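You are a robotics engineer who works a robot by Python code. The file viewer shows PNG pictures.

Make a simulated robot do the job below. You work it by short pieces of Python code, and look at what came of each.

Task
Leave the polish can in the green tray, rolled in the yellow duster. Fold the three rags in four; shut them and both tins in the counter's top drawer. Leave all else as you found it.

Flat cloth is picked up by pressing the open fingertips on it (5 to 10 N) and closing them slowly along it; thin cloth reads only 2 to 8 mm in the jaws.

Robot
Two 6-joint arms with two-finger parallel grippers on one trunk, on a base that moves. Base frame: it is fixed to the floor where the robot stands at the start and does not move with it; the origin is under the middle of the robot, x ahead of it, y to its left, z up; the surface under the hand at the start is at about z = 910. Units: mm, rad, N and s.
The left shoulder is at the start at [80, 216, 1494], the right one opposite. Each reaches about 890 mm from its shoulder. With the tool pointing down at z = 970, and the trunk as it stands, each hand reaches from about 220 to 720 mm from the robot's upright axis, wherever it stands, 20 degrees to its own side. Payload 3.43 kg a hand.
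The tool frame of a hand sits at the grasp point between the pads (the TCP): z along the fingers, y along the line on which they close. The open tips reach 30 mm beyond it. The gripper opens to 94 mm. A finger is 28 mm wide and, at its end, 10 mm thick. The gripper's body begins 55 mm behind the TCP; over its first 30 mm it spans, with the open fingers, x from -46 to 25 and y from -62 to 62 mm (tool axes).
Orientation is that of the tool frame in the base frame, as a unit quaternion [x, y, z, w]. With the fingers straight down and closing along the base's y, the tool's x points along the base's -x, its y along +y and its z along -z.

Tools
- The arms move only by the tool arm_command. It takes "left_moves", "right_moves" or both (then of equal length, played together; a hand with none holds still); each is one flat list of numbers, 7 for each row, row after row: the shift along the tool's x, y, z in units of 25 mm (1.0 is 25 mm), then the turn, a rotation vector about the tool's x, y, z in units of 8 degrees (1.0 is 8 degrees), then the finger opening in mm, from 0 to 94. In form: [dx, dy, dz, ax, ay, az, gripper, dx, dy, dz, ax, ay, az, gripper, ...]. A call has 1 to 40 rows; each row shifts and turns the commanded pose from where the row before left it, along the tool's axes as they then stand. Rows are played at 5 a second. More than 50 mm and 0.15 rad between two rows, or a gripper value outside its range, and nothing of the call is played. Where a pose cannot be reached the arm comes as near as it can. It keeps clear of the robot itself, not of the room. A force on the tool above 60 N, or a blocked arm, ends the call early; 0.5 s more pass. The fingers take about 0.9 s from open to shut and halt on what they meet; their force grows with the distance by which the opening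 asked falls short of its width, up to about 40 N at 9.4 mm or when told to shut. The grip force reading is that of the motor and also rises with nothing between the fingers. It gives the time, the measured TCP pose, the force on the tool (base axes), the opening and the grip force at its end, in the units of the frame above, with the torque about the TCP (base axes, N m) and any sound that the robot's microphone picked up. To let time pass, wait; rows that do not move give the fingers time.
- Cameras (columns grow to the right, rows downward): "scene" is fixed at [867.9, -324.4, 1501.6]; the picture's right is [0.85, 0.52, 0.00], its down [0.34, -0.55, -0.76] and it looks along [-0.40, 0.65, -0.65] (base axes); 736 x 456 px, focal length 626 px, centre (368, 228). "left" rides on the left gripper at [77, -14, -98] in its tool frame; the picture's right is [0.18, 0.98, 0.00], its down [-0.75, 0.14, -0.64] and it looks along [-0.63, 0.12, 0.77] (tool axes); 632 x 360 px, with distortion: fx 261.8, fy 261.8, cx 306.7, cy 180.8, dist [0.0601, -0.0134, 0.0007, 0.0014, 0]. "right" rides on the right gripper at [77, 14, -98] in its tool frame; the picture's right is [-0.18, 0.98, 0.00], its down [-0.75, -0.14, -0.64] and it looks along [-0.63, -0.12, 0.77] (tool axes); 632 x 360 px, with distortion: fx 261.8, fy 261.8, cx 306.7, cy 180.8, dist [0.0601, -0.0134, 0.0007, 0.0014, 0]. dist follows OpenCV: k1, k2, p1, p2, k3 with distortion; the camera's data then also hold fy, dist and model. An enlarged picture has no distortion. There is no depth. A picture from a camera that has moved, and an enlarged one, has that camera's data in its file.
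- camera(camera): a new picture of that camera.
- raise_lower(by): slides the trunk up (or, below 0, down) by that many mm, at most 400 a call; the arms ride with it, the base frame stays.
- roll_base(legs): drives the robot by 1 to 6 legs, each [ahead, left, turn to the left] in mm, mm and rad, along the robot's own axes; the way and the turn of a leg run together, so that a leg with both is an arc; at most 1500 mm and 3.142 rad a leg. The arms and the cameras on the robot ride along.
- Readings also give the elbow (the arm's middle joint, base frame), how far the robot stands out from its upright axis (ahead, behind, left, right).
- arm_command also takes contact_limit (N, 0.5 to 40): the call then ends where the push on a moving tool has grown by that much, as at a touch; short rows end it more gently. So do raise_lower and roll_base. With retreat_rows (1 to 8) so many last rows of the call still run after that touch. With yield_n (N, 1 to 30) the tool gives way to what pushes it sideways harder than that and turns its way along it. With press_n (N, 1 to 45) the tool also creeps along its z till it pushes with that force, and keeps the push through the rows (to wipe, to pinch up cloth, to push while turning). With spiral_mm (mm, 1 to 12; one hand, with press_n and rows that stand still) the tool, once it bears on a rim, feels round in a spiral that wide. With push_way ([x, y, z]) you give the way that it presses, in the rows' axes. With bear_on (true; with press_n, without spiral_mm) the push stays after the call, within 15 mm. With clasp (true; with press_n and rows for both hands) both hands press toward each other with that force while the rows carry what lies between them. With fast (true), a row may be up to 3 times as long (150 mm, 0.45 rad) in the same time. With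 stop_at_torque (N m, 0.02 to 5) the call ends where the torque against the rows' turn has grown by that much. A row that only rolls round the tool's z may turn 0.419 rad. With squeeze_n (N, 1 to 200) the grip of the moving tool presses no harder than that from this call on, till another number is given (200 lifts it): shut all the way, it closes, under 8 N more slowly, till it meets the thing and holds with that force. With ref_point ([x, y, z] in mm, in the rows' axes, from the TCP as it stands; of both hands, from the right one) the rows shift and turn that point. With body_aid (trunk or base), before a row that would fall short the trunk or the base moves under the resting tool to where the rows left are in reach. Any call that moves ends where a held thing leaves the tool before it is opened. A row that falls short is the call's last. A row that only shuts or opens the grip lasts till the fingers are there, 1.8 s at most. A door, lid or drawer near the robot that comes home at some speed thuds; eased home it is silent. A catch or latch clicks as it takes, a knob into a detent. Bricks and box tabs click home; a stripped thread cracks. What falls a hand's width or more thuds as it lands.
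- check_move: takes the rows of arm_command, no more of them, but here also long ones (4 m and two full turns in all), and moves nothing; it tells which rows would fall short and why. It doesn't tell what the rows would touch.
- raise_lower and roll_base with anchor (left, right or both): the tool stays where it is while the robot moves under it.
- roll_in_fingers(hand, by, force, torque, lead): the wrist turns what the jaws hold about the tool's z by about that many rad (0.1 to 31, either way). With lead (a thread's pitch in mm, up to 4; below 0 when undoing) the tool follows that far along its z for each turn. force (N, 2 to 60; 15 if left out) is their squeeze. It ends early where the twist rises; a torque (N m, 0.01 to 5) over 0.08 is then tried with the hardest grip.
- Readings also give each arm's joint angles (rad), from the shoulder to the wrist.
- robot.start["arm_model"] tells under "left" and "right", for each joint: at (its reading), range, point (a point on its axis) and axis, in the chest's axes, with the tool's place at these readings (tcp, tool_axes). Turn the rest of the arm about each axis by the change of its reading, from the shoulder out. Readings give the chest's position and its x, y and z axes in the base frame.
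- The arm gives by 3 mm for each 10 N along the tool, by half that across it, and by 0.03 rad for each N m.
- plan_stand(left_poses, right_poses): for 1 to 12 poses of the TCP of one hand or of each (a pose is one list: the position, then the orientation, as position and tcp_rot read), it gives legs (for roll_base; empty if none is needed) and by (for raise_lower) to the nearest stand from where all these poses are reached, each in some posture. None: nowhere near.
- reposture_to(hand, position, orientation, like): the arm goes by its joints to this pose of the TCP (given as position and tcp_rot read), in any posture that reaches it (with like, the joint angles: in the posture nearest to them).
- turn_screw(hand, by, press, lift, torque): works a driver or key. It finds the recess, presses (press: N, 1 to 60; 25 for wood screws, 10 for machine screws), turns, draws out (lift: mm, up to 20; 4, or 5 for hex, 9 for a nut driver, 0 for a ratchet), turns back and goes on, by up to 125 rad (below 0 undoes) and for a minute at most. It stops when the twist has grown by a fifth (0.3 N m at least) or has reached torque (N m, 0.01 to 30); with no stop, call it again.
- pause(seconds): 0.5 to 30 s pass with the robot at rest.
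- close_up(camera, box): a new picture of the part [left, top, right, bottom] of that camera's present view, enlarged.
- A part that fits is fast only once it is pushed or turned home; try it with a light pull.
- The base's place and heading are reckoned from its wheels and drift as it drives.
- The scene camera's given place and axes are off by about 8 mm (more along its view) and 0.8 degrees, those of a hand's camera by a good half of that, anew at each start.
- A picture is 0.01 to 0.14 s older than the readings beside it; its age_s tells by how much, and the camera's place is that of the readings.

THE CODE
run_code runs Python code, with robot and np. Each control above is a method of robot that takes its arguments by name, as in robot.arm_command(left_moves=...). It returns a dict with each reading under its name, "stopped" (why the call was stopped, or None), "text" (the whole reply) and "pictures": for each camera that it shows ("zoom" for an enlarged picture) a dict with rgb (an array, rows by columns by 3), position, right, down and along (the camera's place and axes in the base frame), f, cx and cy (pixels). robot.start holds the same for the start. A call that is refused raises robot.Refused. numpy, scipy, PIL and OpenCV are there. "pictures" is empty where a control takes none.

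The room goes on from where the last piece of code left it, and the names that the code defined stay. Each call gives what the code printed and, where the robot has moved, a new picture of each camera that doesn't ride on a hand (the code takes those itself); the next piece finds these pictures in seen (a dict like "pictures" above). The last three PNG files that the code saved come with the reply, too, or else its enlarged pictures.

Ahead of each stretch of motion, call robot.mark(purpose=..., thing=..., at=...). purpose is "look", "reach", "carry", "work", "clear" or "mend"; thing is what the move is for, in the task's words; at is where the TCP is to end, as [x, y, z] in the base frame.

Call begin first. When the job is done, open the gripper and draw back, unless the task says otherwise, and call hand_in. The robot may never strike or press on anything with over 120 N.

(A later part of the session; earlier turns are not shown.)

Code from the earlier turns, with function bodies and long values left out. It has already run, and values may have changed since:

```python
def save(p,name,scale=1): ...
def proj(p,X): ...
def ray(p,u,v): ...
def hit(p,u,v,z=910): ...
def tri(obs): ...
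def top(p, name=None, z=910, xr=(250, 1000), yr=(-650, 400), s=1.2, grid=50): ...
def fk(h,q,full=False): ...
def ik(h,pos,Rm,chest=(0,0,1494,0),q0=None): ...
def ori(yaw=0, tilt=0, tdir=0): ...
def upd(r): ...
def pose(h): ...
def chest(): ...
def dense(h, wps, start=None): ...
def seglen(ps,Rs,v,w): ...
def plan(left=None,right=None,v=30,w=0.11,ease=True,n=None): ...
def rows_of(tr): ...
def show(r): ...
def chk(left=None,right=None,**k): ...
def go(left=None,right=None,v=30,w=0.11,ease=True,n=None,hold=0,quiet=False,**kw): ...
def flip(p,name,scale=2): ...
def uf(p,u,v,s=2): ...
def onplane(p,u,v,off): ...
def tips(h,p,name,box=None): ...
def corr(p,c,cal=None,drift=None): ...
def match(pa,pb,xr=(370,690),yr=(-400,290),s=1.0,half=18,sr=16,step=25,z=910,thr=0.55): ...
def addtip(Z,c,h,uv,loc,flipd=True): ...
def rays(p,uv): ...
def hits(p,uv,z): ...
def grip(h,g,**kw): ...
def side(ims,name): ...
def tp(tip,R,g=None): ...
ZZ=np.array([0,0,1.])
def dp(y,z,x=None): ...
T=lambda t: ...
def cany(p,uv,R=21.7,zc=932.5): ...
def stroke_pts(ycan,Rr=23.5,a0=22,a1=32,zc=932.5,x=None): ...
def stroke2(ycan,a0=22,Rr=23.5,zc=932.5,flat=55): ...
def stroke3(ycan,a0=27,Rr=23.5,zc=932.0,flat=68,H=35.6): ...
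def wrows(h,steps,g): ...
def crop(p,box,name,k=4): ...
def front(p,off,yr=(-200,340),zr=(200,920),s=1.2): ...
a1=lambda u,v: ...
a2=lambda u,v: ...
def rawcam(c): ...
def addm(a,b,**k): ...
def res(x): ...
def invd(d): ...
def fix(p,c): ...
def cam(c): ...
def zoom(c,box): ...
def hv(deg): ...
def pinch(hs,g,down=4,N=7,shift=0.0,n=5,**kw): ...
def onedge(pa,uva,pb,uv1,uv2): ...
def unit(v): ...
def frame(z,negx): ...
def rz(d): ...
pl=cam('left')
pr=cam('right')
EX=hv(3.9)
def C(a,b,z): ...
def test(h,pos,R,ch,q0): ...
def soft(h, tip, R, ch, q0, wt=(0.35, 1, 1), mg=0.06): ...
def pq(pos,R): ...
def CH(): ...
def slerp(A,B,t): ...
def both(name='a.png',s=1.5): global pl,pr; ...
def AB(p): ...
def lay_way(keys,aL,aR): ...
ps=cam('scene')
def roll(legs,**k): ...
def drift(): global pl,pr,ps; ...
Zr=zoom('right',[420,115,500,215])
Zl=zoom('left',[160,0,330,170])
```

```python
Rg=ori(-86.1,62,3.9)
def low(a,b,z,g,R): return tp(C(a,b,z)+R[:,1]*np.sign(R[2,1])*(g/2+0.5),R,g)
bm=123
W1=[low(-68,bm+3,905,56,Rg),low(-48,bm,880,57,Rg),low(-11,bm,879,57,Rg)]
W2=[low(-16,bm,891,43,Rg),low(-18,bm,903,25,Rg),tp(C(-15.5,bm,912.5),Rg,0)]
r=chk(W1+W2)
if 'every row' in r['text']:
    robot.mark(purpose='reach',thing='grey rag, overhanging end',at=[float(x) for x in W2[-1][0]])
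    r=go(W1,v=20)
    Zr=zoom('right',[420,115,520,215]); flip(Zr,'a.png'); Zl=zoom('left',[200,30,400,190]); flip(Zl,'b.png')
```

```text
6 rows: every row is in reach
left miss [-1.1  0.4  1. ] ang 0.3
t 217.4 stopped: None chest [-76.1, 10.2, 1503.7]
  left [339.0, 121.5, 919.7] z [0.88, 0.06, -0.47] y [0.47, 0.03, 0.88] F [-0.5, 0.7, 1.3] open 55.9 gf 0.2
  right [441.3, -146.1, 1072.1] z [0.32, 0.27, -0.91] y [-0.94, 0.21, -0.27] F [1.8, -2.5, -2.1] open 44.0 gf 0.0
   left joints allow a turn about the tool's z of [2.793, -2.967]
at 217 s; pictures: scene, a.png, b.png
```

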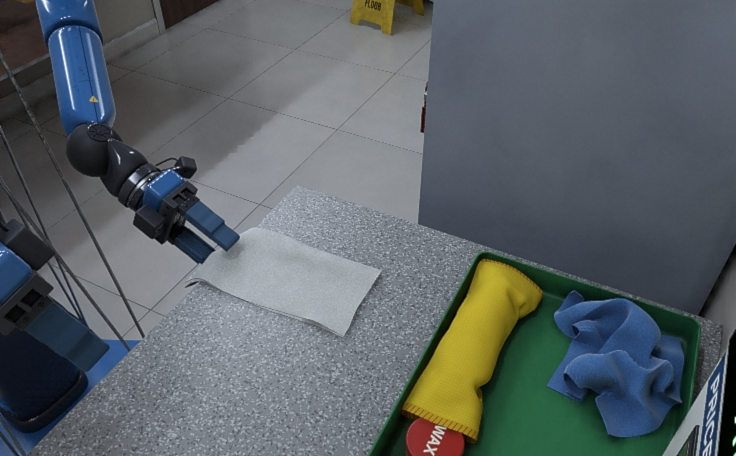

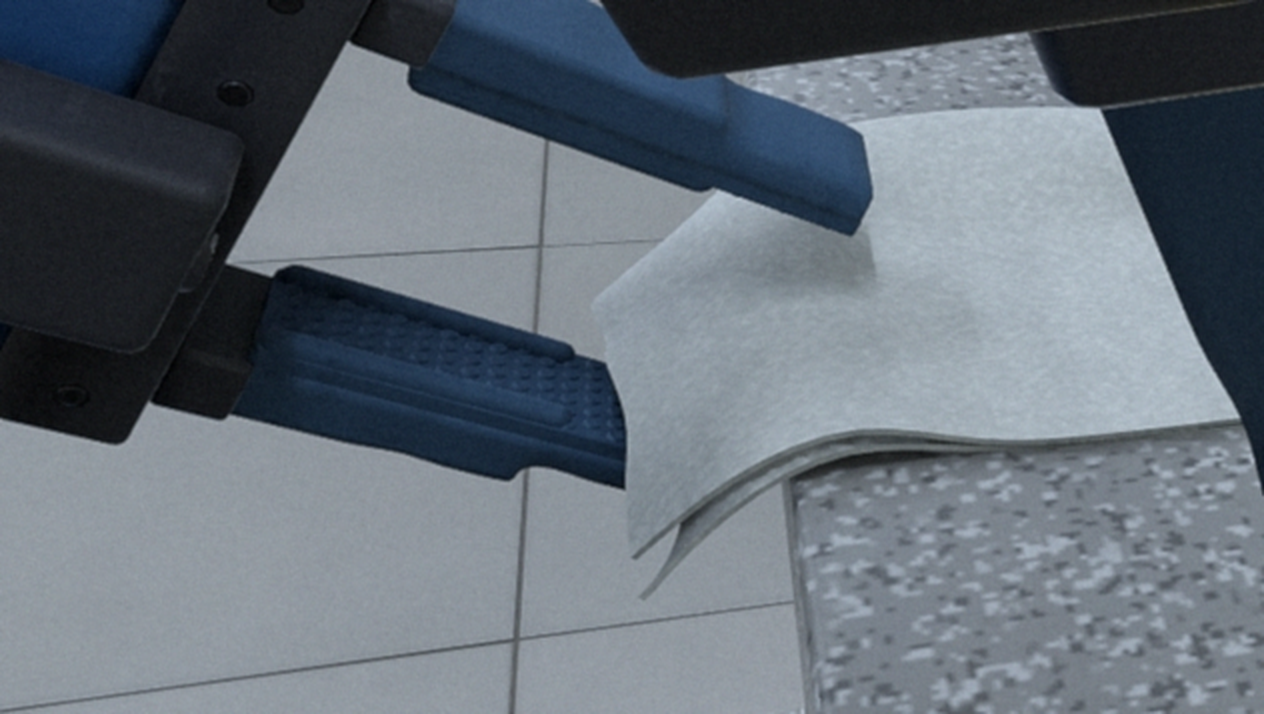

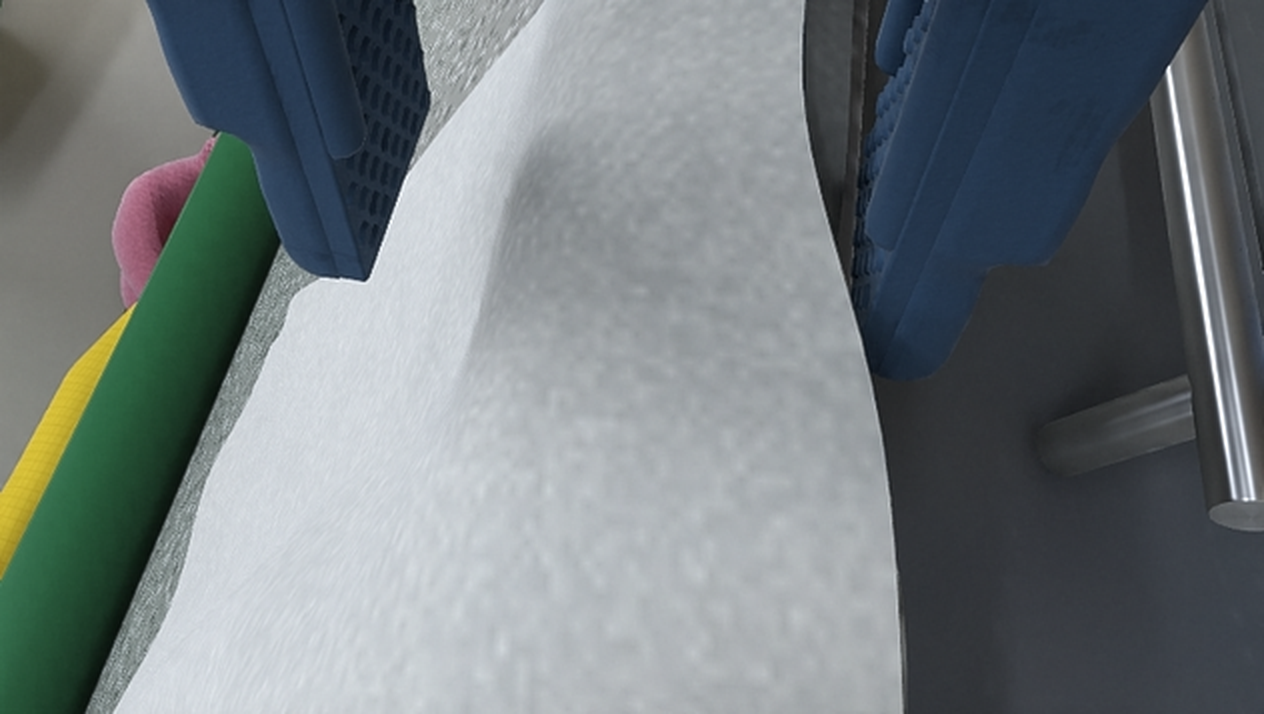

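```python
W2=[low(-15,bm,889,46,Rg),low(-17,bm,902,27,Rg),tp(C(-15,bm,912.5),Rg,0)]
r=go(W2,n=8,hold=1)
Zr=zoom('right',[420,115,520,215]); flip(Zr,'a.png'); Zl=zoom('left',[200,30,400,190]); flip(Zl,'b.png')
```

```text
left miss [-0.1 -0.1 -0.4] ang 0.4
t 219.2 stopped: None chest [-76.2, 10.2, 1503.7]
  left [322.4, 119.8, 926.2] z [0.88, 0.07, -0.47] y [0.47, 0.03, 0.88] F [1.6, 1.4, 2.2] open 6.0 gf 39.7
  right [441.3, -146.1, 1072.2] z [0.32, 0.27, -0.91] y [-0.94, 0.21, -0.27] F [1.7, -2.5, -2.2] open 44.0 gf 0.1
   left joints allow a turn about the tool's z of [2.793, -2.967]
at 220 s; pictures: scene, a.png, b.png
```

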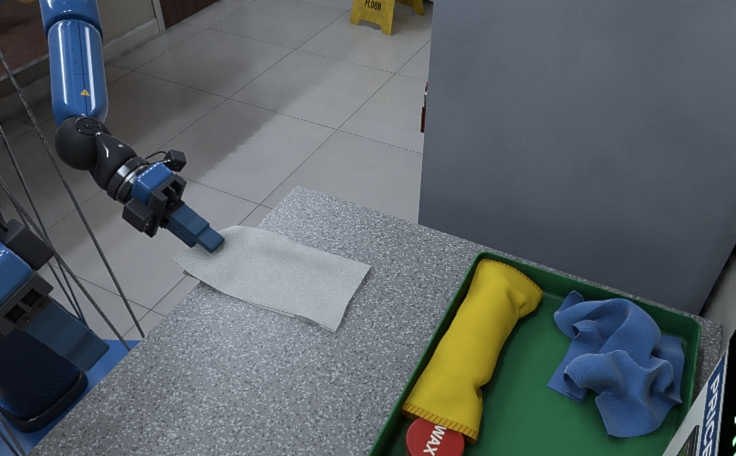

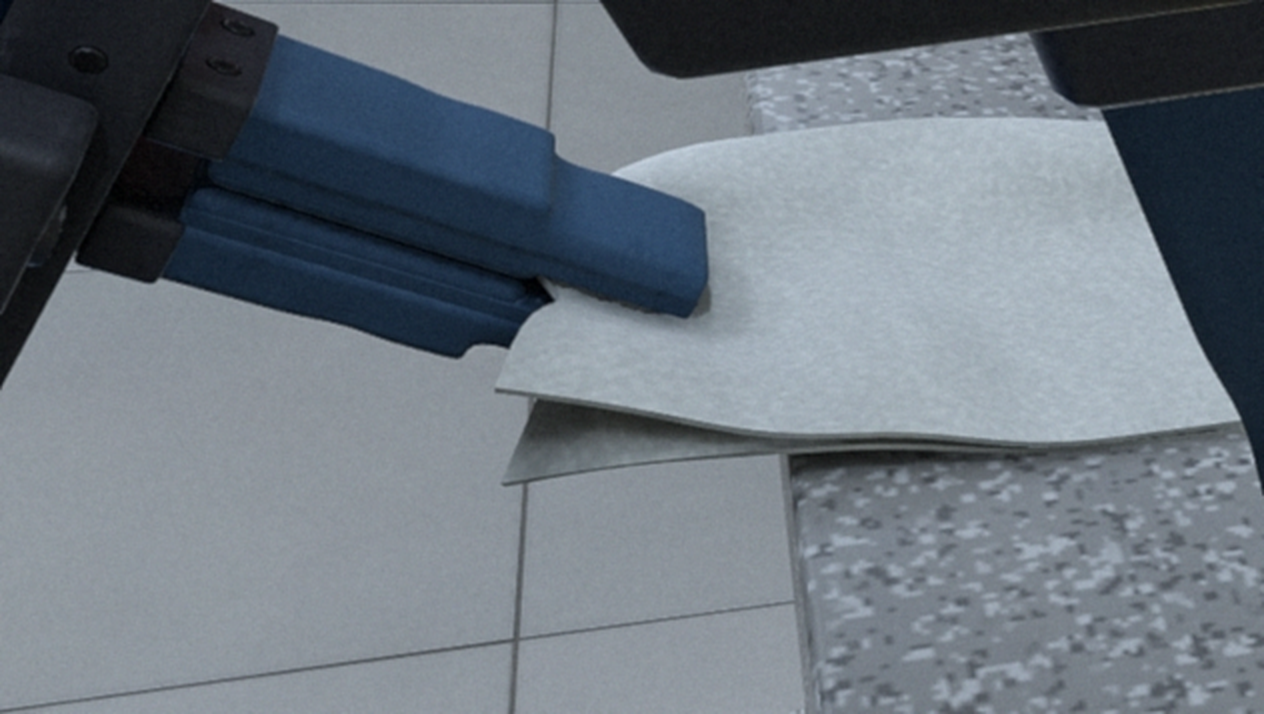

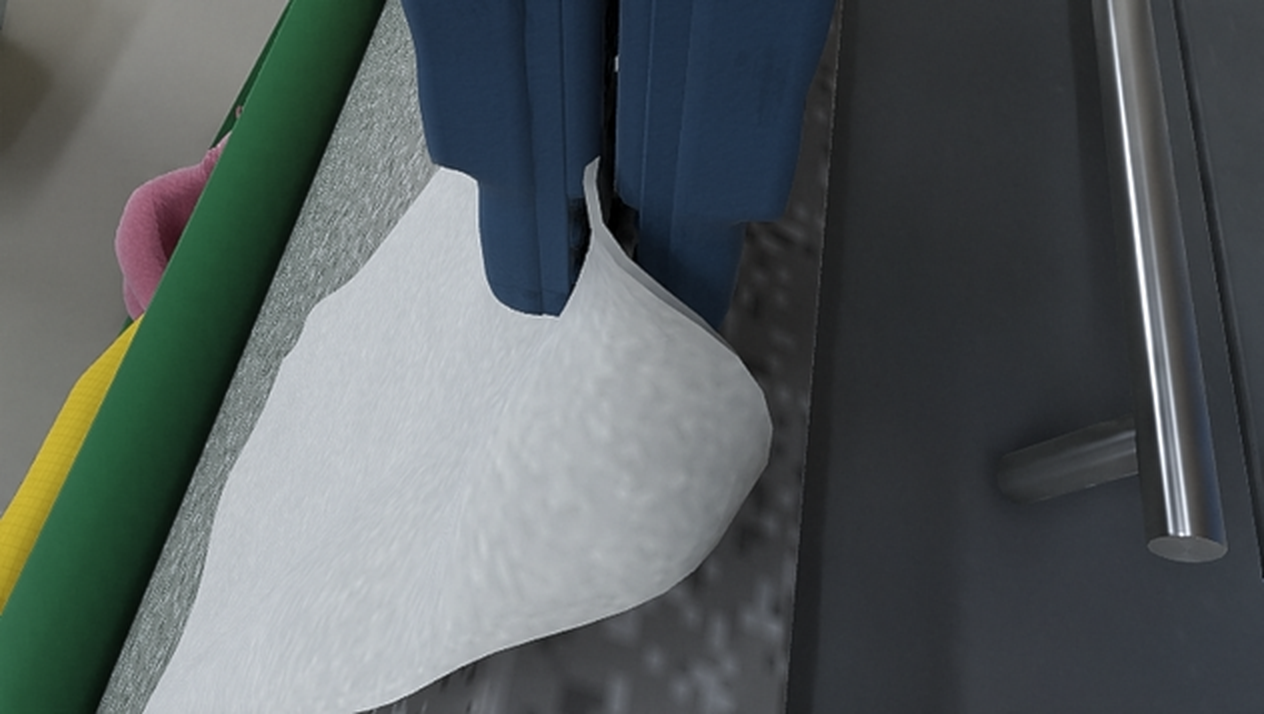

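```python
def RT(t): return ori(-86.1,t,3.9)
W=[tp(C(-24,bm,955),RT(50),0),tp(C(-58,bm,1000),RT(30),0)]
r=chk(W,v=20)
if 'every row' in r['text']:
    robot.mark(purpose='work',thing='grey rag, second fold',at=[float(x) for x in W[-1][0]])
    r=go(W,v=15,w=0.08)
    both(); Zs=zoom('scene',[120,130,380,350]); save(Zs,'b.png',1.5)
```

```text
8 rows: every row is in reach
left miss [-0.2 -0.1 -0.4] ang 0.4
t 225.9 stopped: None chest [-76.2, 10.1, 1503.7]
  left [290.9, 117.7, 1025.6] z [0.5, 0.03, -0.87] y [0.87, 0.05, 0.5] F [0.5, 1.2, -0.3] open 5.8 gf 40.2
  right [441.2, -146.1, 1072.2] z [0.33, 0.27, -0.9] y [-0.94, 0.21, -0.28] F [1.7, -2.5, -2.2] open 44.0 gf 0.0
   left joints allow a turn about the tool's z of [1.92, -3.84]
at 227 s; pictures: scene, a.png, b.png
```

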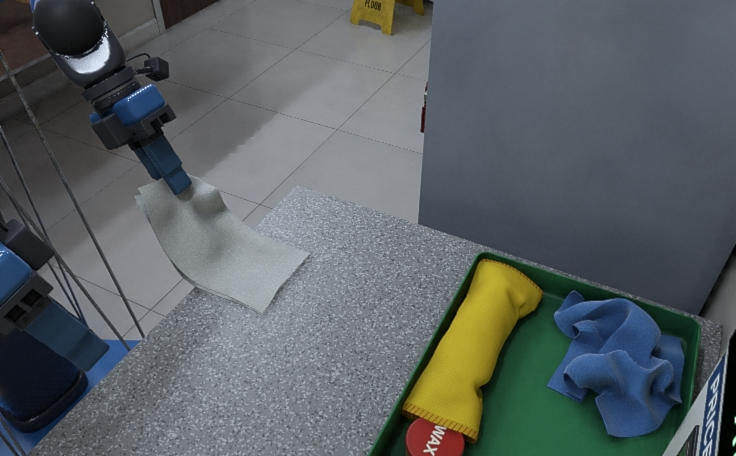

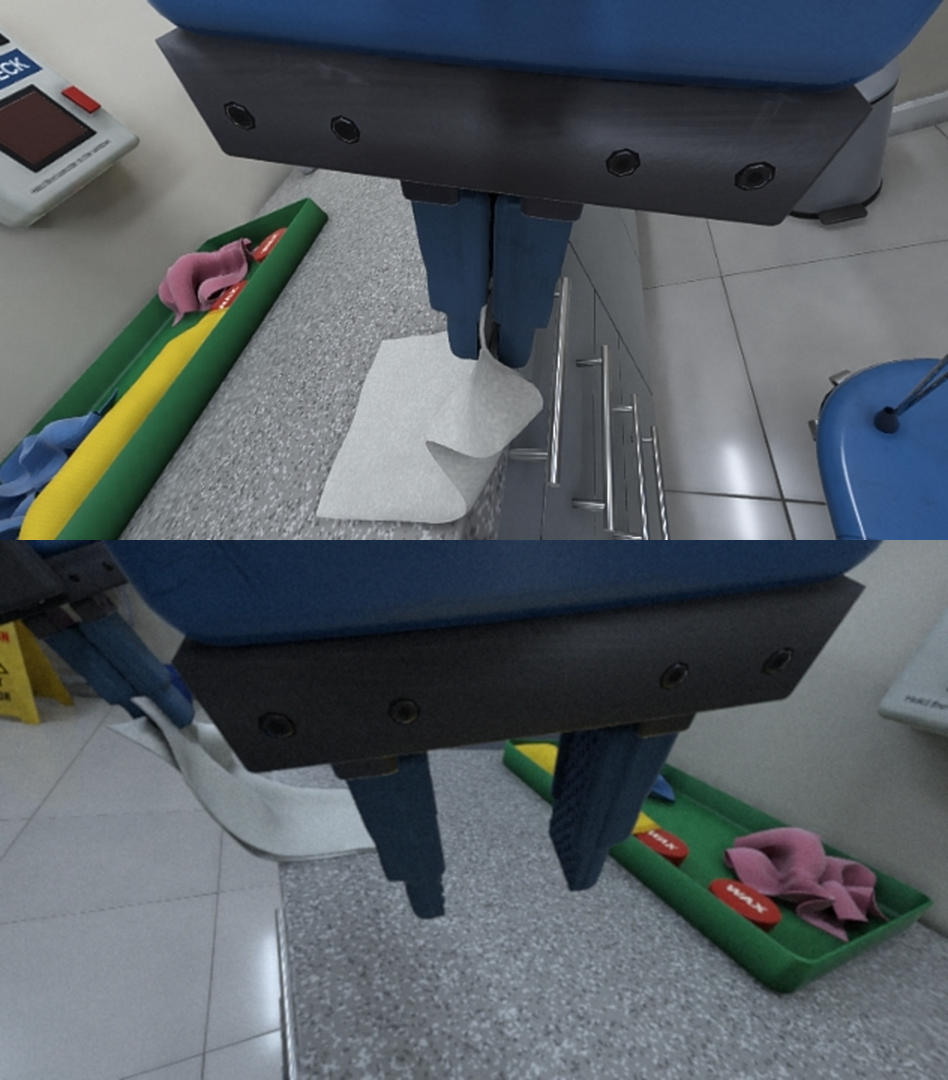

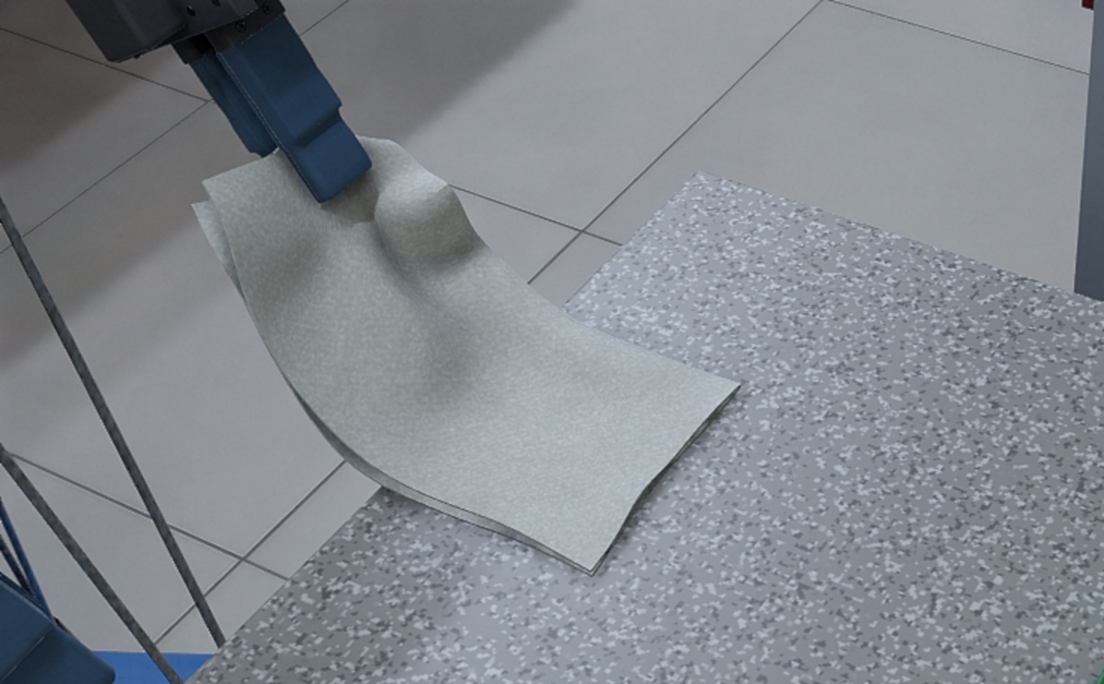

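```python
for uv in [(593,574),(740,385),(655,480)]: print(AB(hit(Zs,uv[0]/1.5,uv[1]/1.5,913)))
print(AB(hit(*uf(pl,318,516,1.5),913)),AB(hit(*uf(pl,383,340,1.5),913)))
print(AB(tri([uf(pl,426,441,1.5),(Zs,447/1.5,185/1.5)])[0]), AB(tri([uf(pr,131,699-540,1.5),(Zs,203/1.5,181/1.5)])[0]), AB(tri([uf(pr,108,725-540,1.5),(Zs,192/1.5,205/1.5)])[0]))
```

```text
[110.9  53.2 913. ]
[105.2 174.3 913. ]
[104.1 108.2 913. ]
[102.  176.6 913. ] [108.6  54.4 913. ]
[-29.3 158.6 987.1] [ -70.2   68.4 1035.4] [ -83.3   70.  1017.7]
at 227 s; pictures: none, as the robot has not moved
```

```python
W=[tp(C(-63,121,1004),RT(27),0),tp(C(-25,119,1011),RT(14),0),tp(C(20,117,999),RT(2),0),tp(C(54,115,966),RT(-11),0)]
r=chk(W+[tp(C(70,114,930),RT(-22),0)],v=20)
if 'every row' in r['text']:
    robot.mark(purpose='work',thing='grey rag, second fold',at=[float(x) for x in W[-1][0]])
    r=go(W,v=15,w=0.08)
    both(); Zs=zoom('scene',[140,150,360,340]); save(Zs,'b.png',1.5)
```

```text
12 rows: every row is in reach
left miss [-0.2  0.7  0.6] ang 0.2
t 233.4 stopped: None chest [-76.3, 10.2, 1503.7]
  left [423.9, 119.5, 996.0] z [-0.19, -0.02, -0.98] y [0.98, 0.07, -0.19] F [-0.2, 1.1, 0.0] open 5.8 gf 39.3
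  right [441.2, -146.1, 1072.2] z [0.33, 0.27, -0.9] y [-0.94, 0.21, -0.28] F [1.5, -2.2, -1.5] open 44.0 gf 0.0
   left joints allow a turn about the tool's z of [1.745, -4.189]
at 234 s; pictures: scene, a.png, b.png
```

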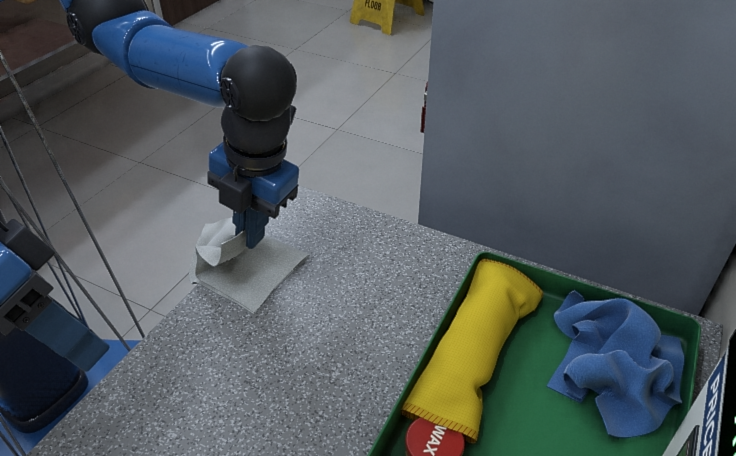

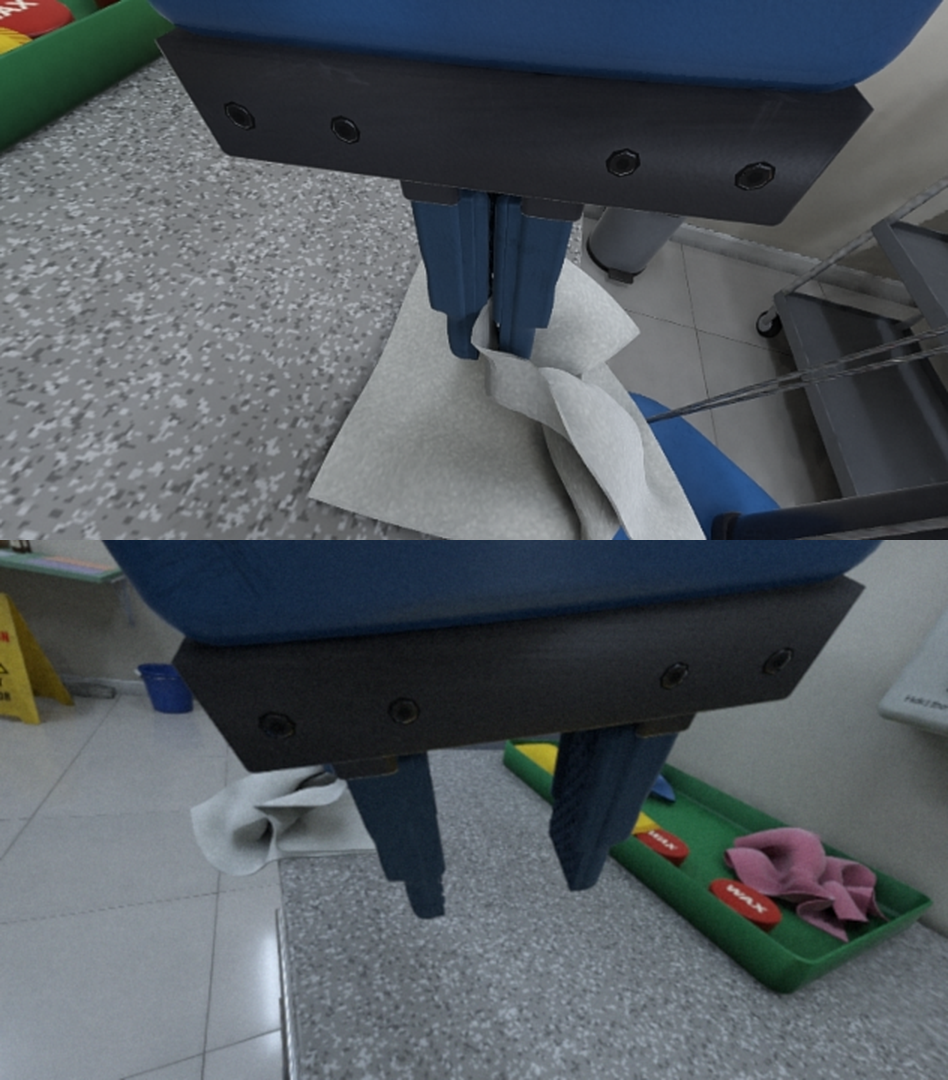

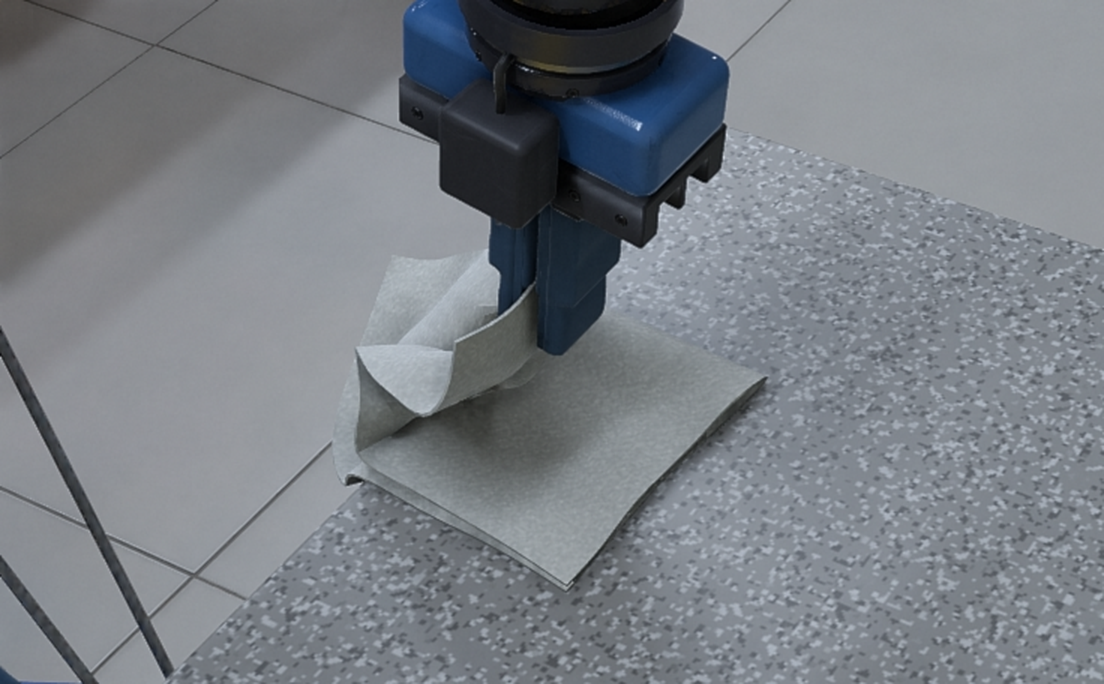

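```python
Zr=zoom('right',[380,115,520,225]); flip(Zr,'a.png'); Zl=zoom('left',[140,0,400,200]); flip(Zl,'b.png'); Zs=zoom('scene',[175,205,315,320]); save(Zs,'c.png',1.6)
```

```text
at 239 s; pictures: a.png, b.png, c.png
```

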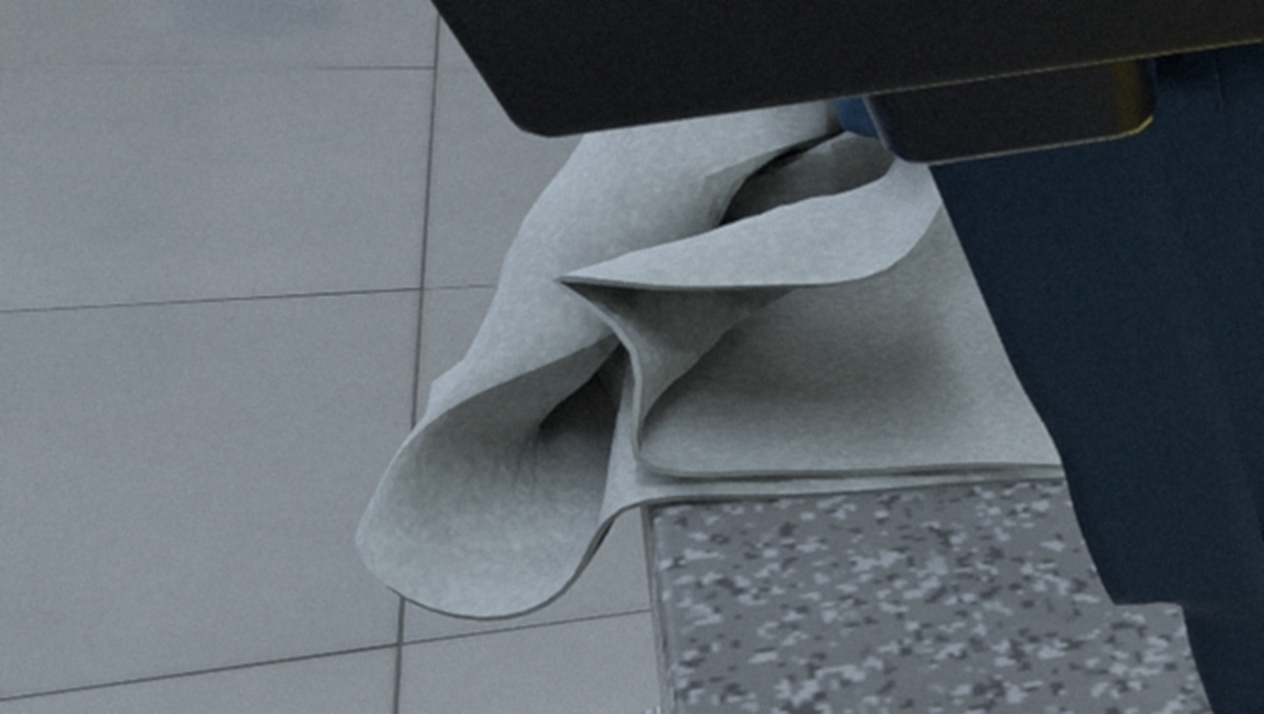

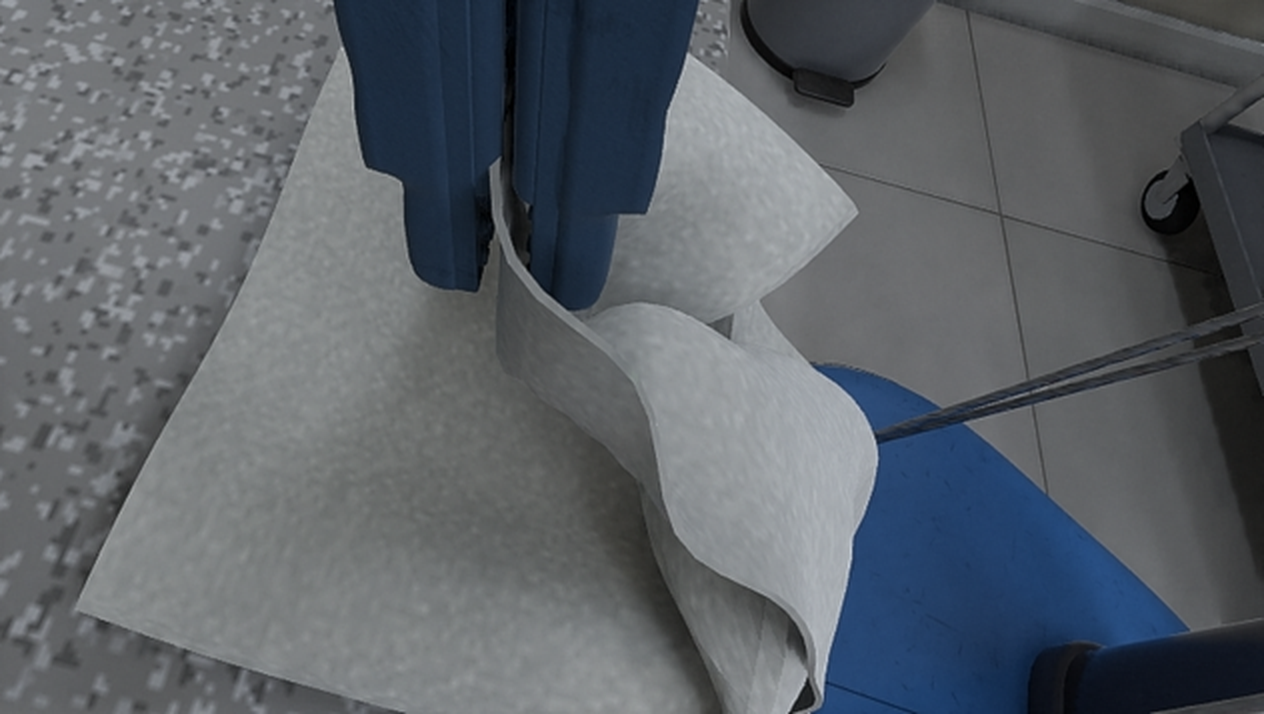

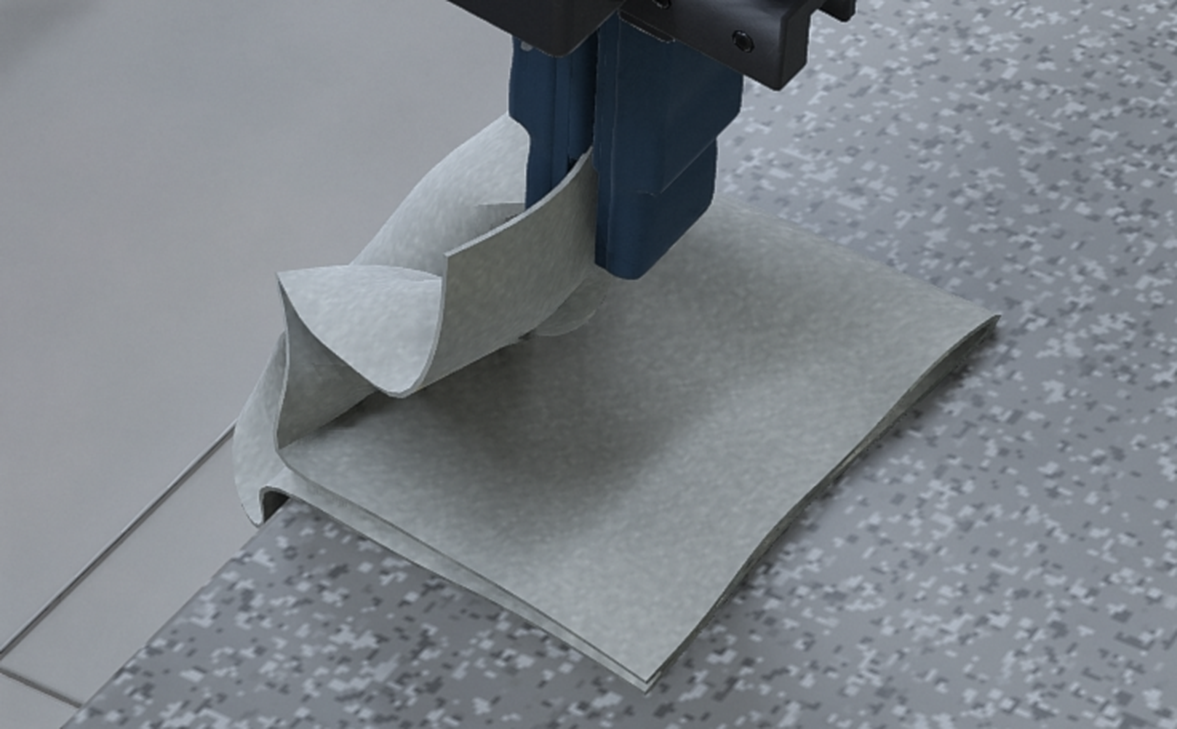

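```python
W=[tp(C(20,116,999),RT(2),0),tp(C(-25,116,1014),RT(14),0),tp(C(-68,115,1002),RT(29),0),tp(C(-97,114,962),RT(44),0)]
r=chk(W,v=20)
if 'every row' in r['text']:
    robot.mark(purpose='mend',thing='grey rag, slipped layer',at=[float(x) for x in W[-1][0]])
    r=go(W,v=16,w=0.09)
    Zr=zoom('right',[380,80,600,240]); flip(Zr,'a.png'); pl=cam('left'); flip(pl,'b.png'); Zs=zoom('scene',[100,170,330,350]); save(Zs,'c.png',1.5)
```

```text
13 rows: every row is in reach
left miss [ 0.1 -0.4 -0.8] ang 0.0
t 245.7 stopped: None chest [-76.1, 10.1, 1503.7]
  left [247.1, 105.3, 982.8] z [0.69, 0.05, -0.72] y [0.72, 0.05, 0.69] F [1.0, 1.6, 2.3] open 5.8 gf 40.5
  right [441.3, -146.1, 1072.1] z [0.32, 0.27, -0.91] y [-0.94, 0.21, -0.27] F [1.1, -2.9, -1.5] open 44.0 gf 0.1
   left joints allow a turn about the tool's z of [2.443, -3.316]
at 247 s; pictures: scene, a.png, b.png, c.png
```

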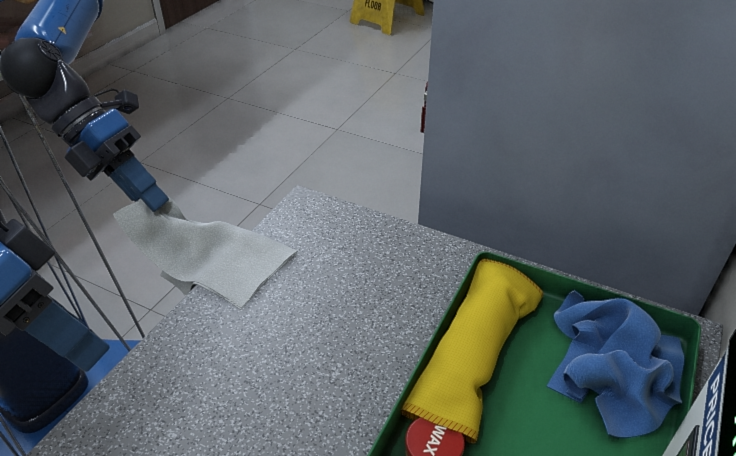

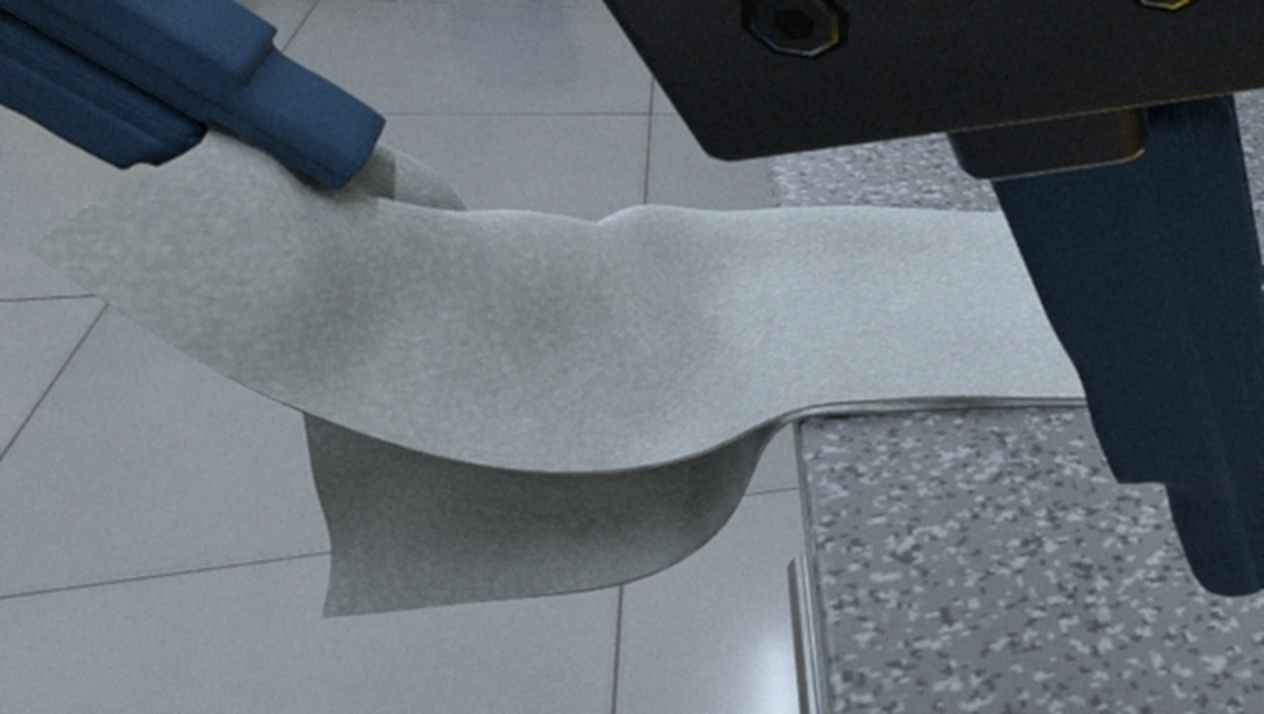

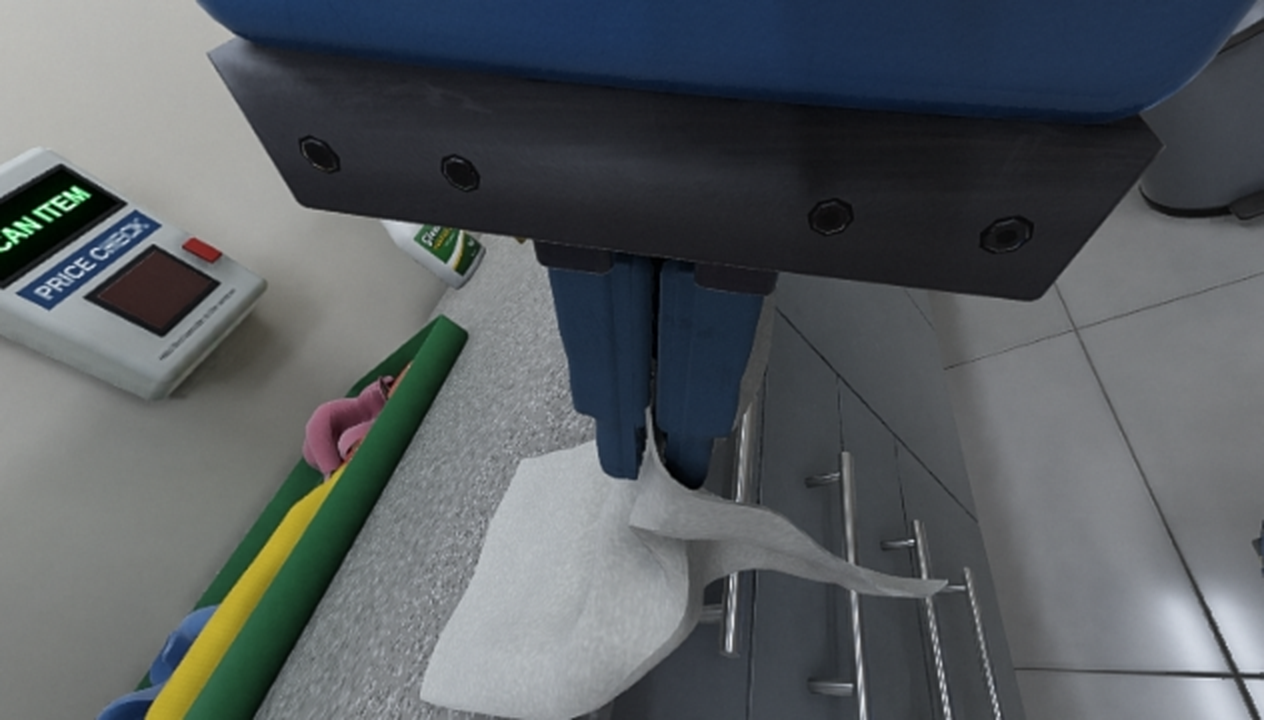

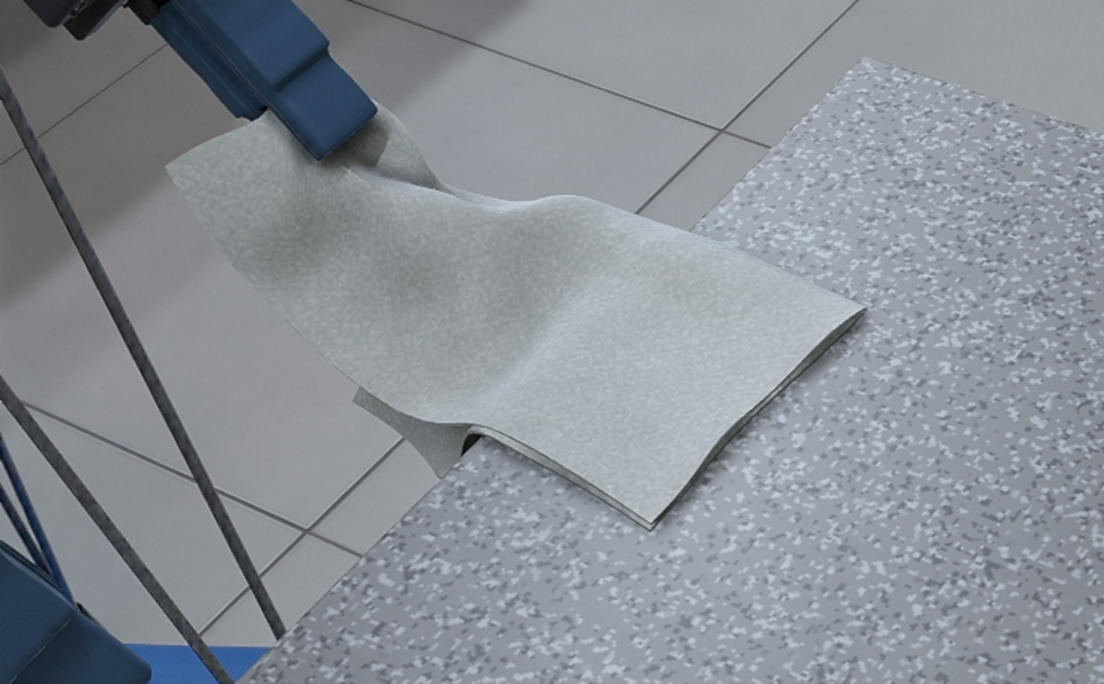

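```python
for uv in [(653,527),(866,310)]: print(AB(hit(Zs,uv[0]/1.5,uv[1]/1.5,913)))
Rp=ori(28,22,28)
W=[tp(C(100,0,1000),ori(50,24,34),56),tp(C(70,100,960),Rp,60),tp(C(66,112,926),Rp,60)]
pL,RL=pose('left')
r=chk(right=W)
r=chk([(pL+0.1,RL,0),(pL+0.2,RL,0),(pL+0.3,RL,0),tp(C(-5,114,938),RT(50),0)],W+[tp(C(190,112,919),Rp,60)])
```

```text
[ 81.3  48.7 913. ]
[ 87.2 169.9 913. ]
12 rows: every row is in reach
16 rows: every row is in reach
at 250 s; pictures: scene
```

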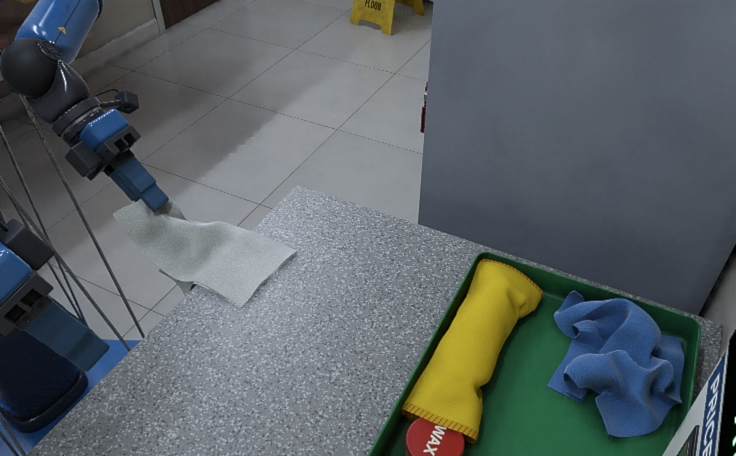

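```python
W[-1]=tp(C(66,110,924),Rp,60)
robot.mark(purpose='mend',thing='grey rag, slipped layer',at=[float(x) for x in W[-1][0]])
r=go(right=W,v=25)
RR=pose('right')[1]
r=upd(robot.arm_command(right_moves=wrows('right',[(0,0,-3),(0,0,0),(0,0,0),(0,0,0)],60.),press_n=4,push_way=[float(x) for x in RR.T@np.array([0,0,-1.])])); show(r)
print(AB(pose('right')[0]+30*pose('right')[1][:,2]))
both()
```

```text
right miss [-0.2 -0.2 -0. ] ang 0.2
t 253.8 stopped: None chest [-76.2, 10.2, 1503.7]
  left [247.1, 105.4, 983.0] z [0.69, 0.05, -0.72] y [0.72, 0.05, 0.69] F [1.2, 1.3, 1.7] open 5.8 gf 40.5
  right [420.5, 108.8, 951.8] z [0.33, 0.17, -0.93] y [-0.47, 0.88, -0.0] F [1.0, -0.7, -1.0] open 58.5 gf 0.0
   right joints allow a turn about the tool's z of [2.793, -3.142]
t 254.8 stopped: None chest [-77.2, 9.9, 1503.8]
  left [246.5, 105.1, 983.2] z [0.69, 0.05, -0.72] y [0.72, 0.05, 0.69] F [1.3, 2.0, 1.3] open 5.8 gf 40.0
  right [420.6, 108.8, 944.9] z [0.33, 0.17, -0.93] y [-0.47, 0.88, -0.01] F [0.6, -2.7, 4.3] open 58.5 gf 0.1
   left_mean force [0.96, 1.88, 1.63]
   right_mean force [0.78, -2.3, 1.84]
   right joints allow a turn about the tool's z of [2.793, -3.142]
[ 65.9 109.8 917.1]
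at 255 s; pictures: scene, a.png
```

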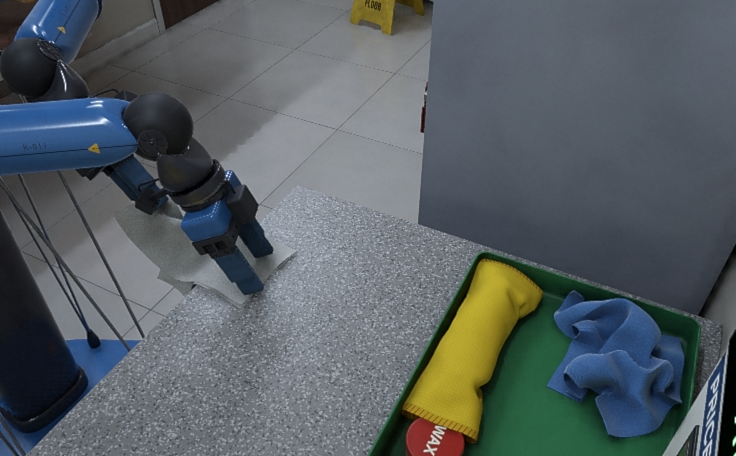

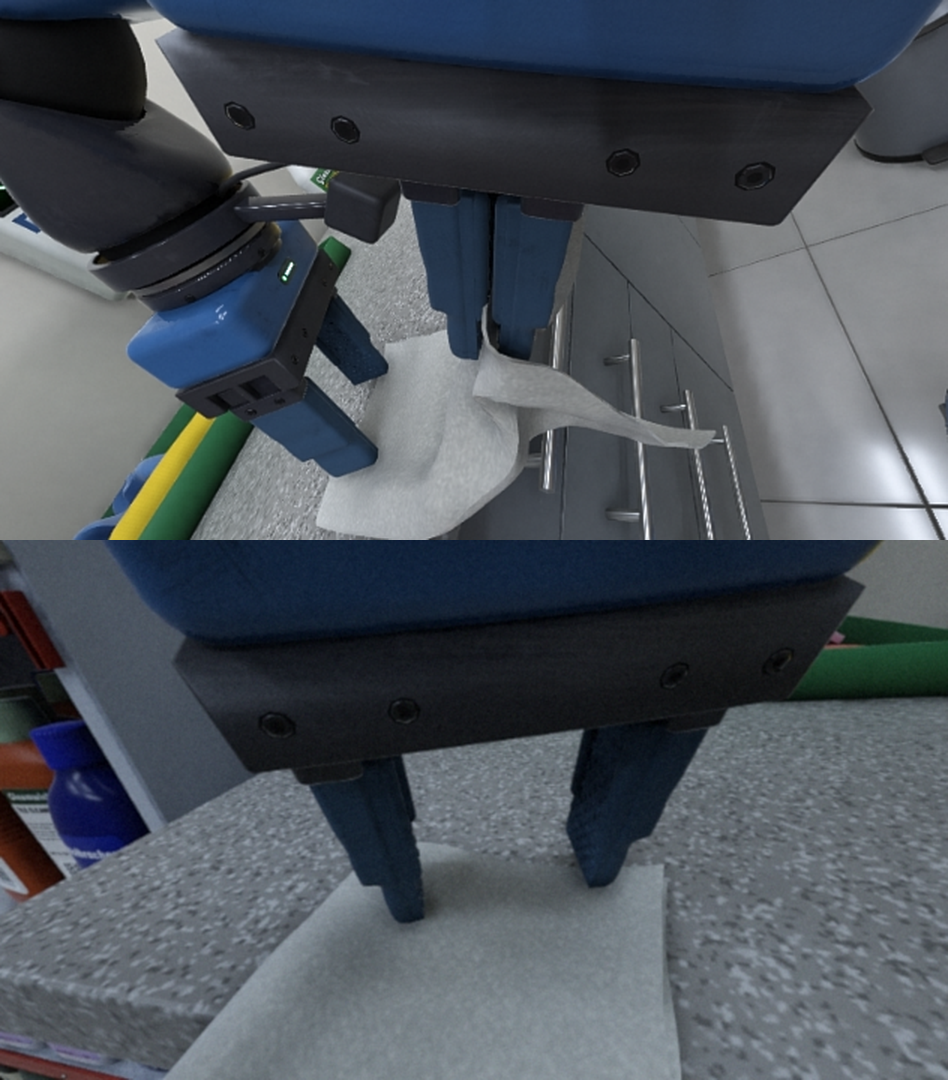

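```python
r=upd(robot.arm_command(right_moves=wrows('right',[EX*s for s in (4,8,10,10,8,5)],60.),left_moves=wrows('left',[EX*s*0.8-ZZ*s*0.15 for s in (4,8,10,10,8,5)],0.))); show(r)
both(); Zs=zoom('scene',[100,170,330,350]); save(Zs,'c.png',1.5)
```

```text
t 260.2 stopped: None chest [-76.9, 10.3, 1503.7]
  left [283.3, 108.1, 976.9] z [0.69, 0.05, -0.72] y [0.72, 0.05, 0.69] F [0.2, 0.5, 0.9] open 6.0 gf 40.1
  right [465.8, 112.0, 944.9] z [0.33, 0.17, -0.93] y [-0.47, 0.88, -0.01] F [-1.7, -1.3, 2.1] open 58.3 gf 0.0
   left joints allow a turn about the tool's z of [2.443, -3.491]
   right joints allow a turn about the tool's z of [2.793, -3.142]
at 261 s; pictures: scene, a.png, c.png
```

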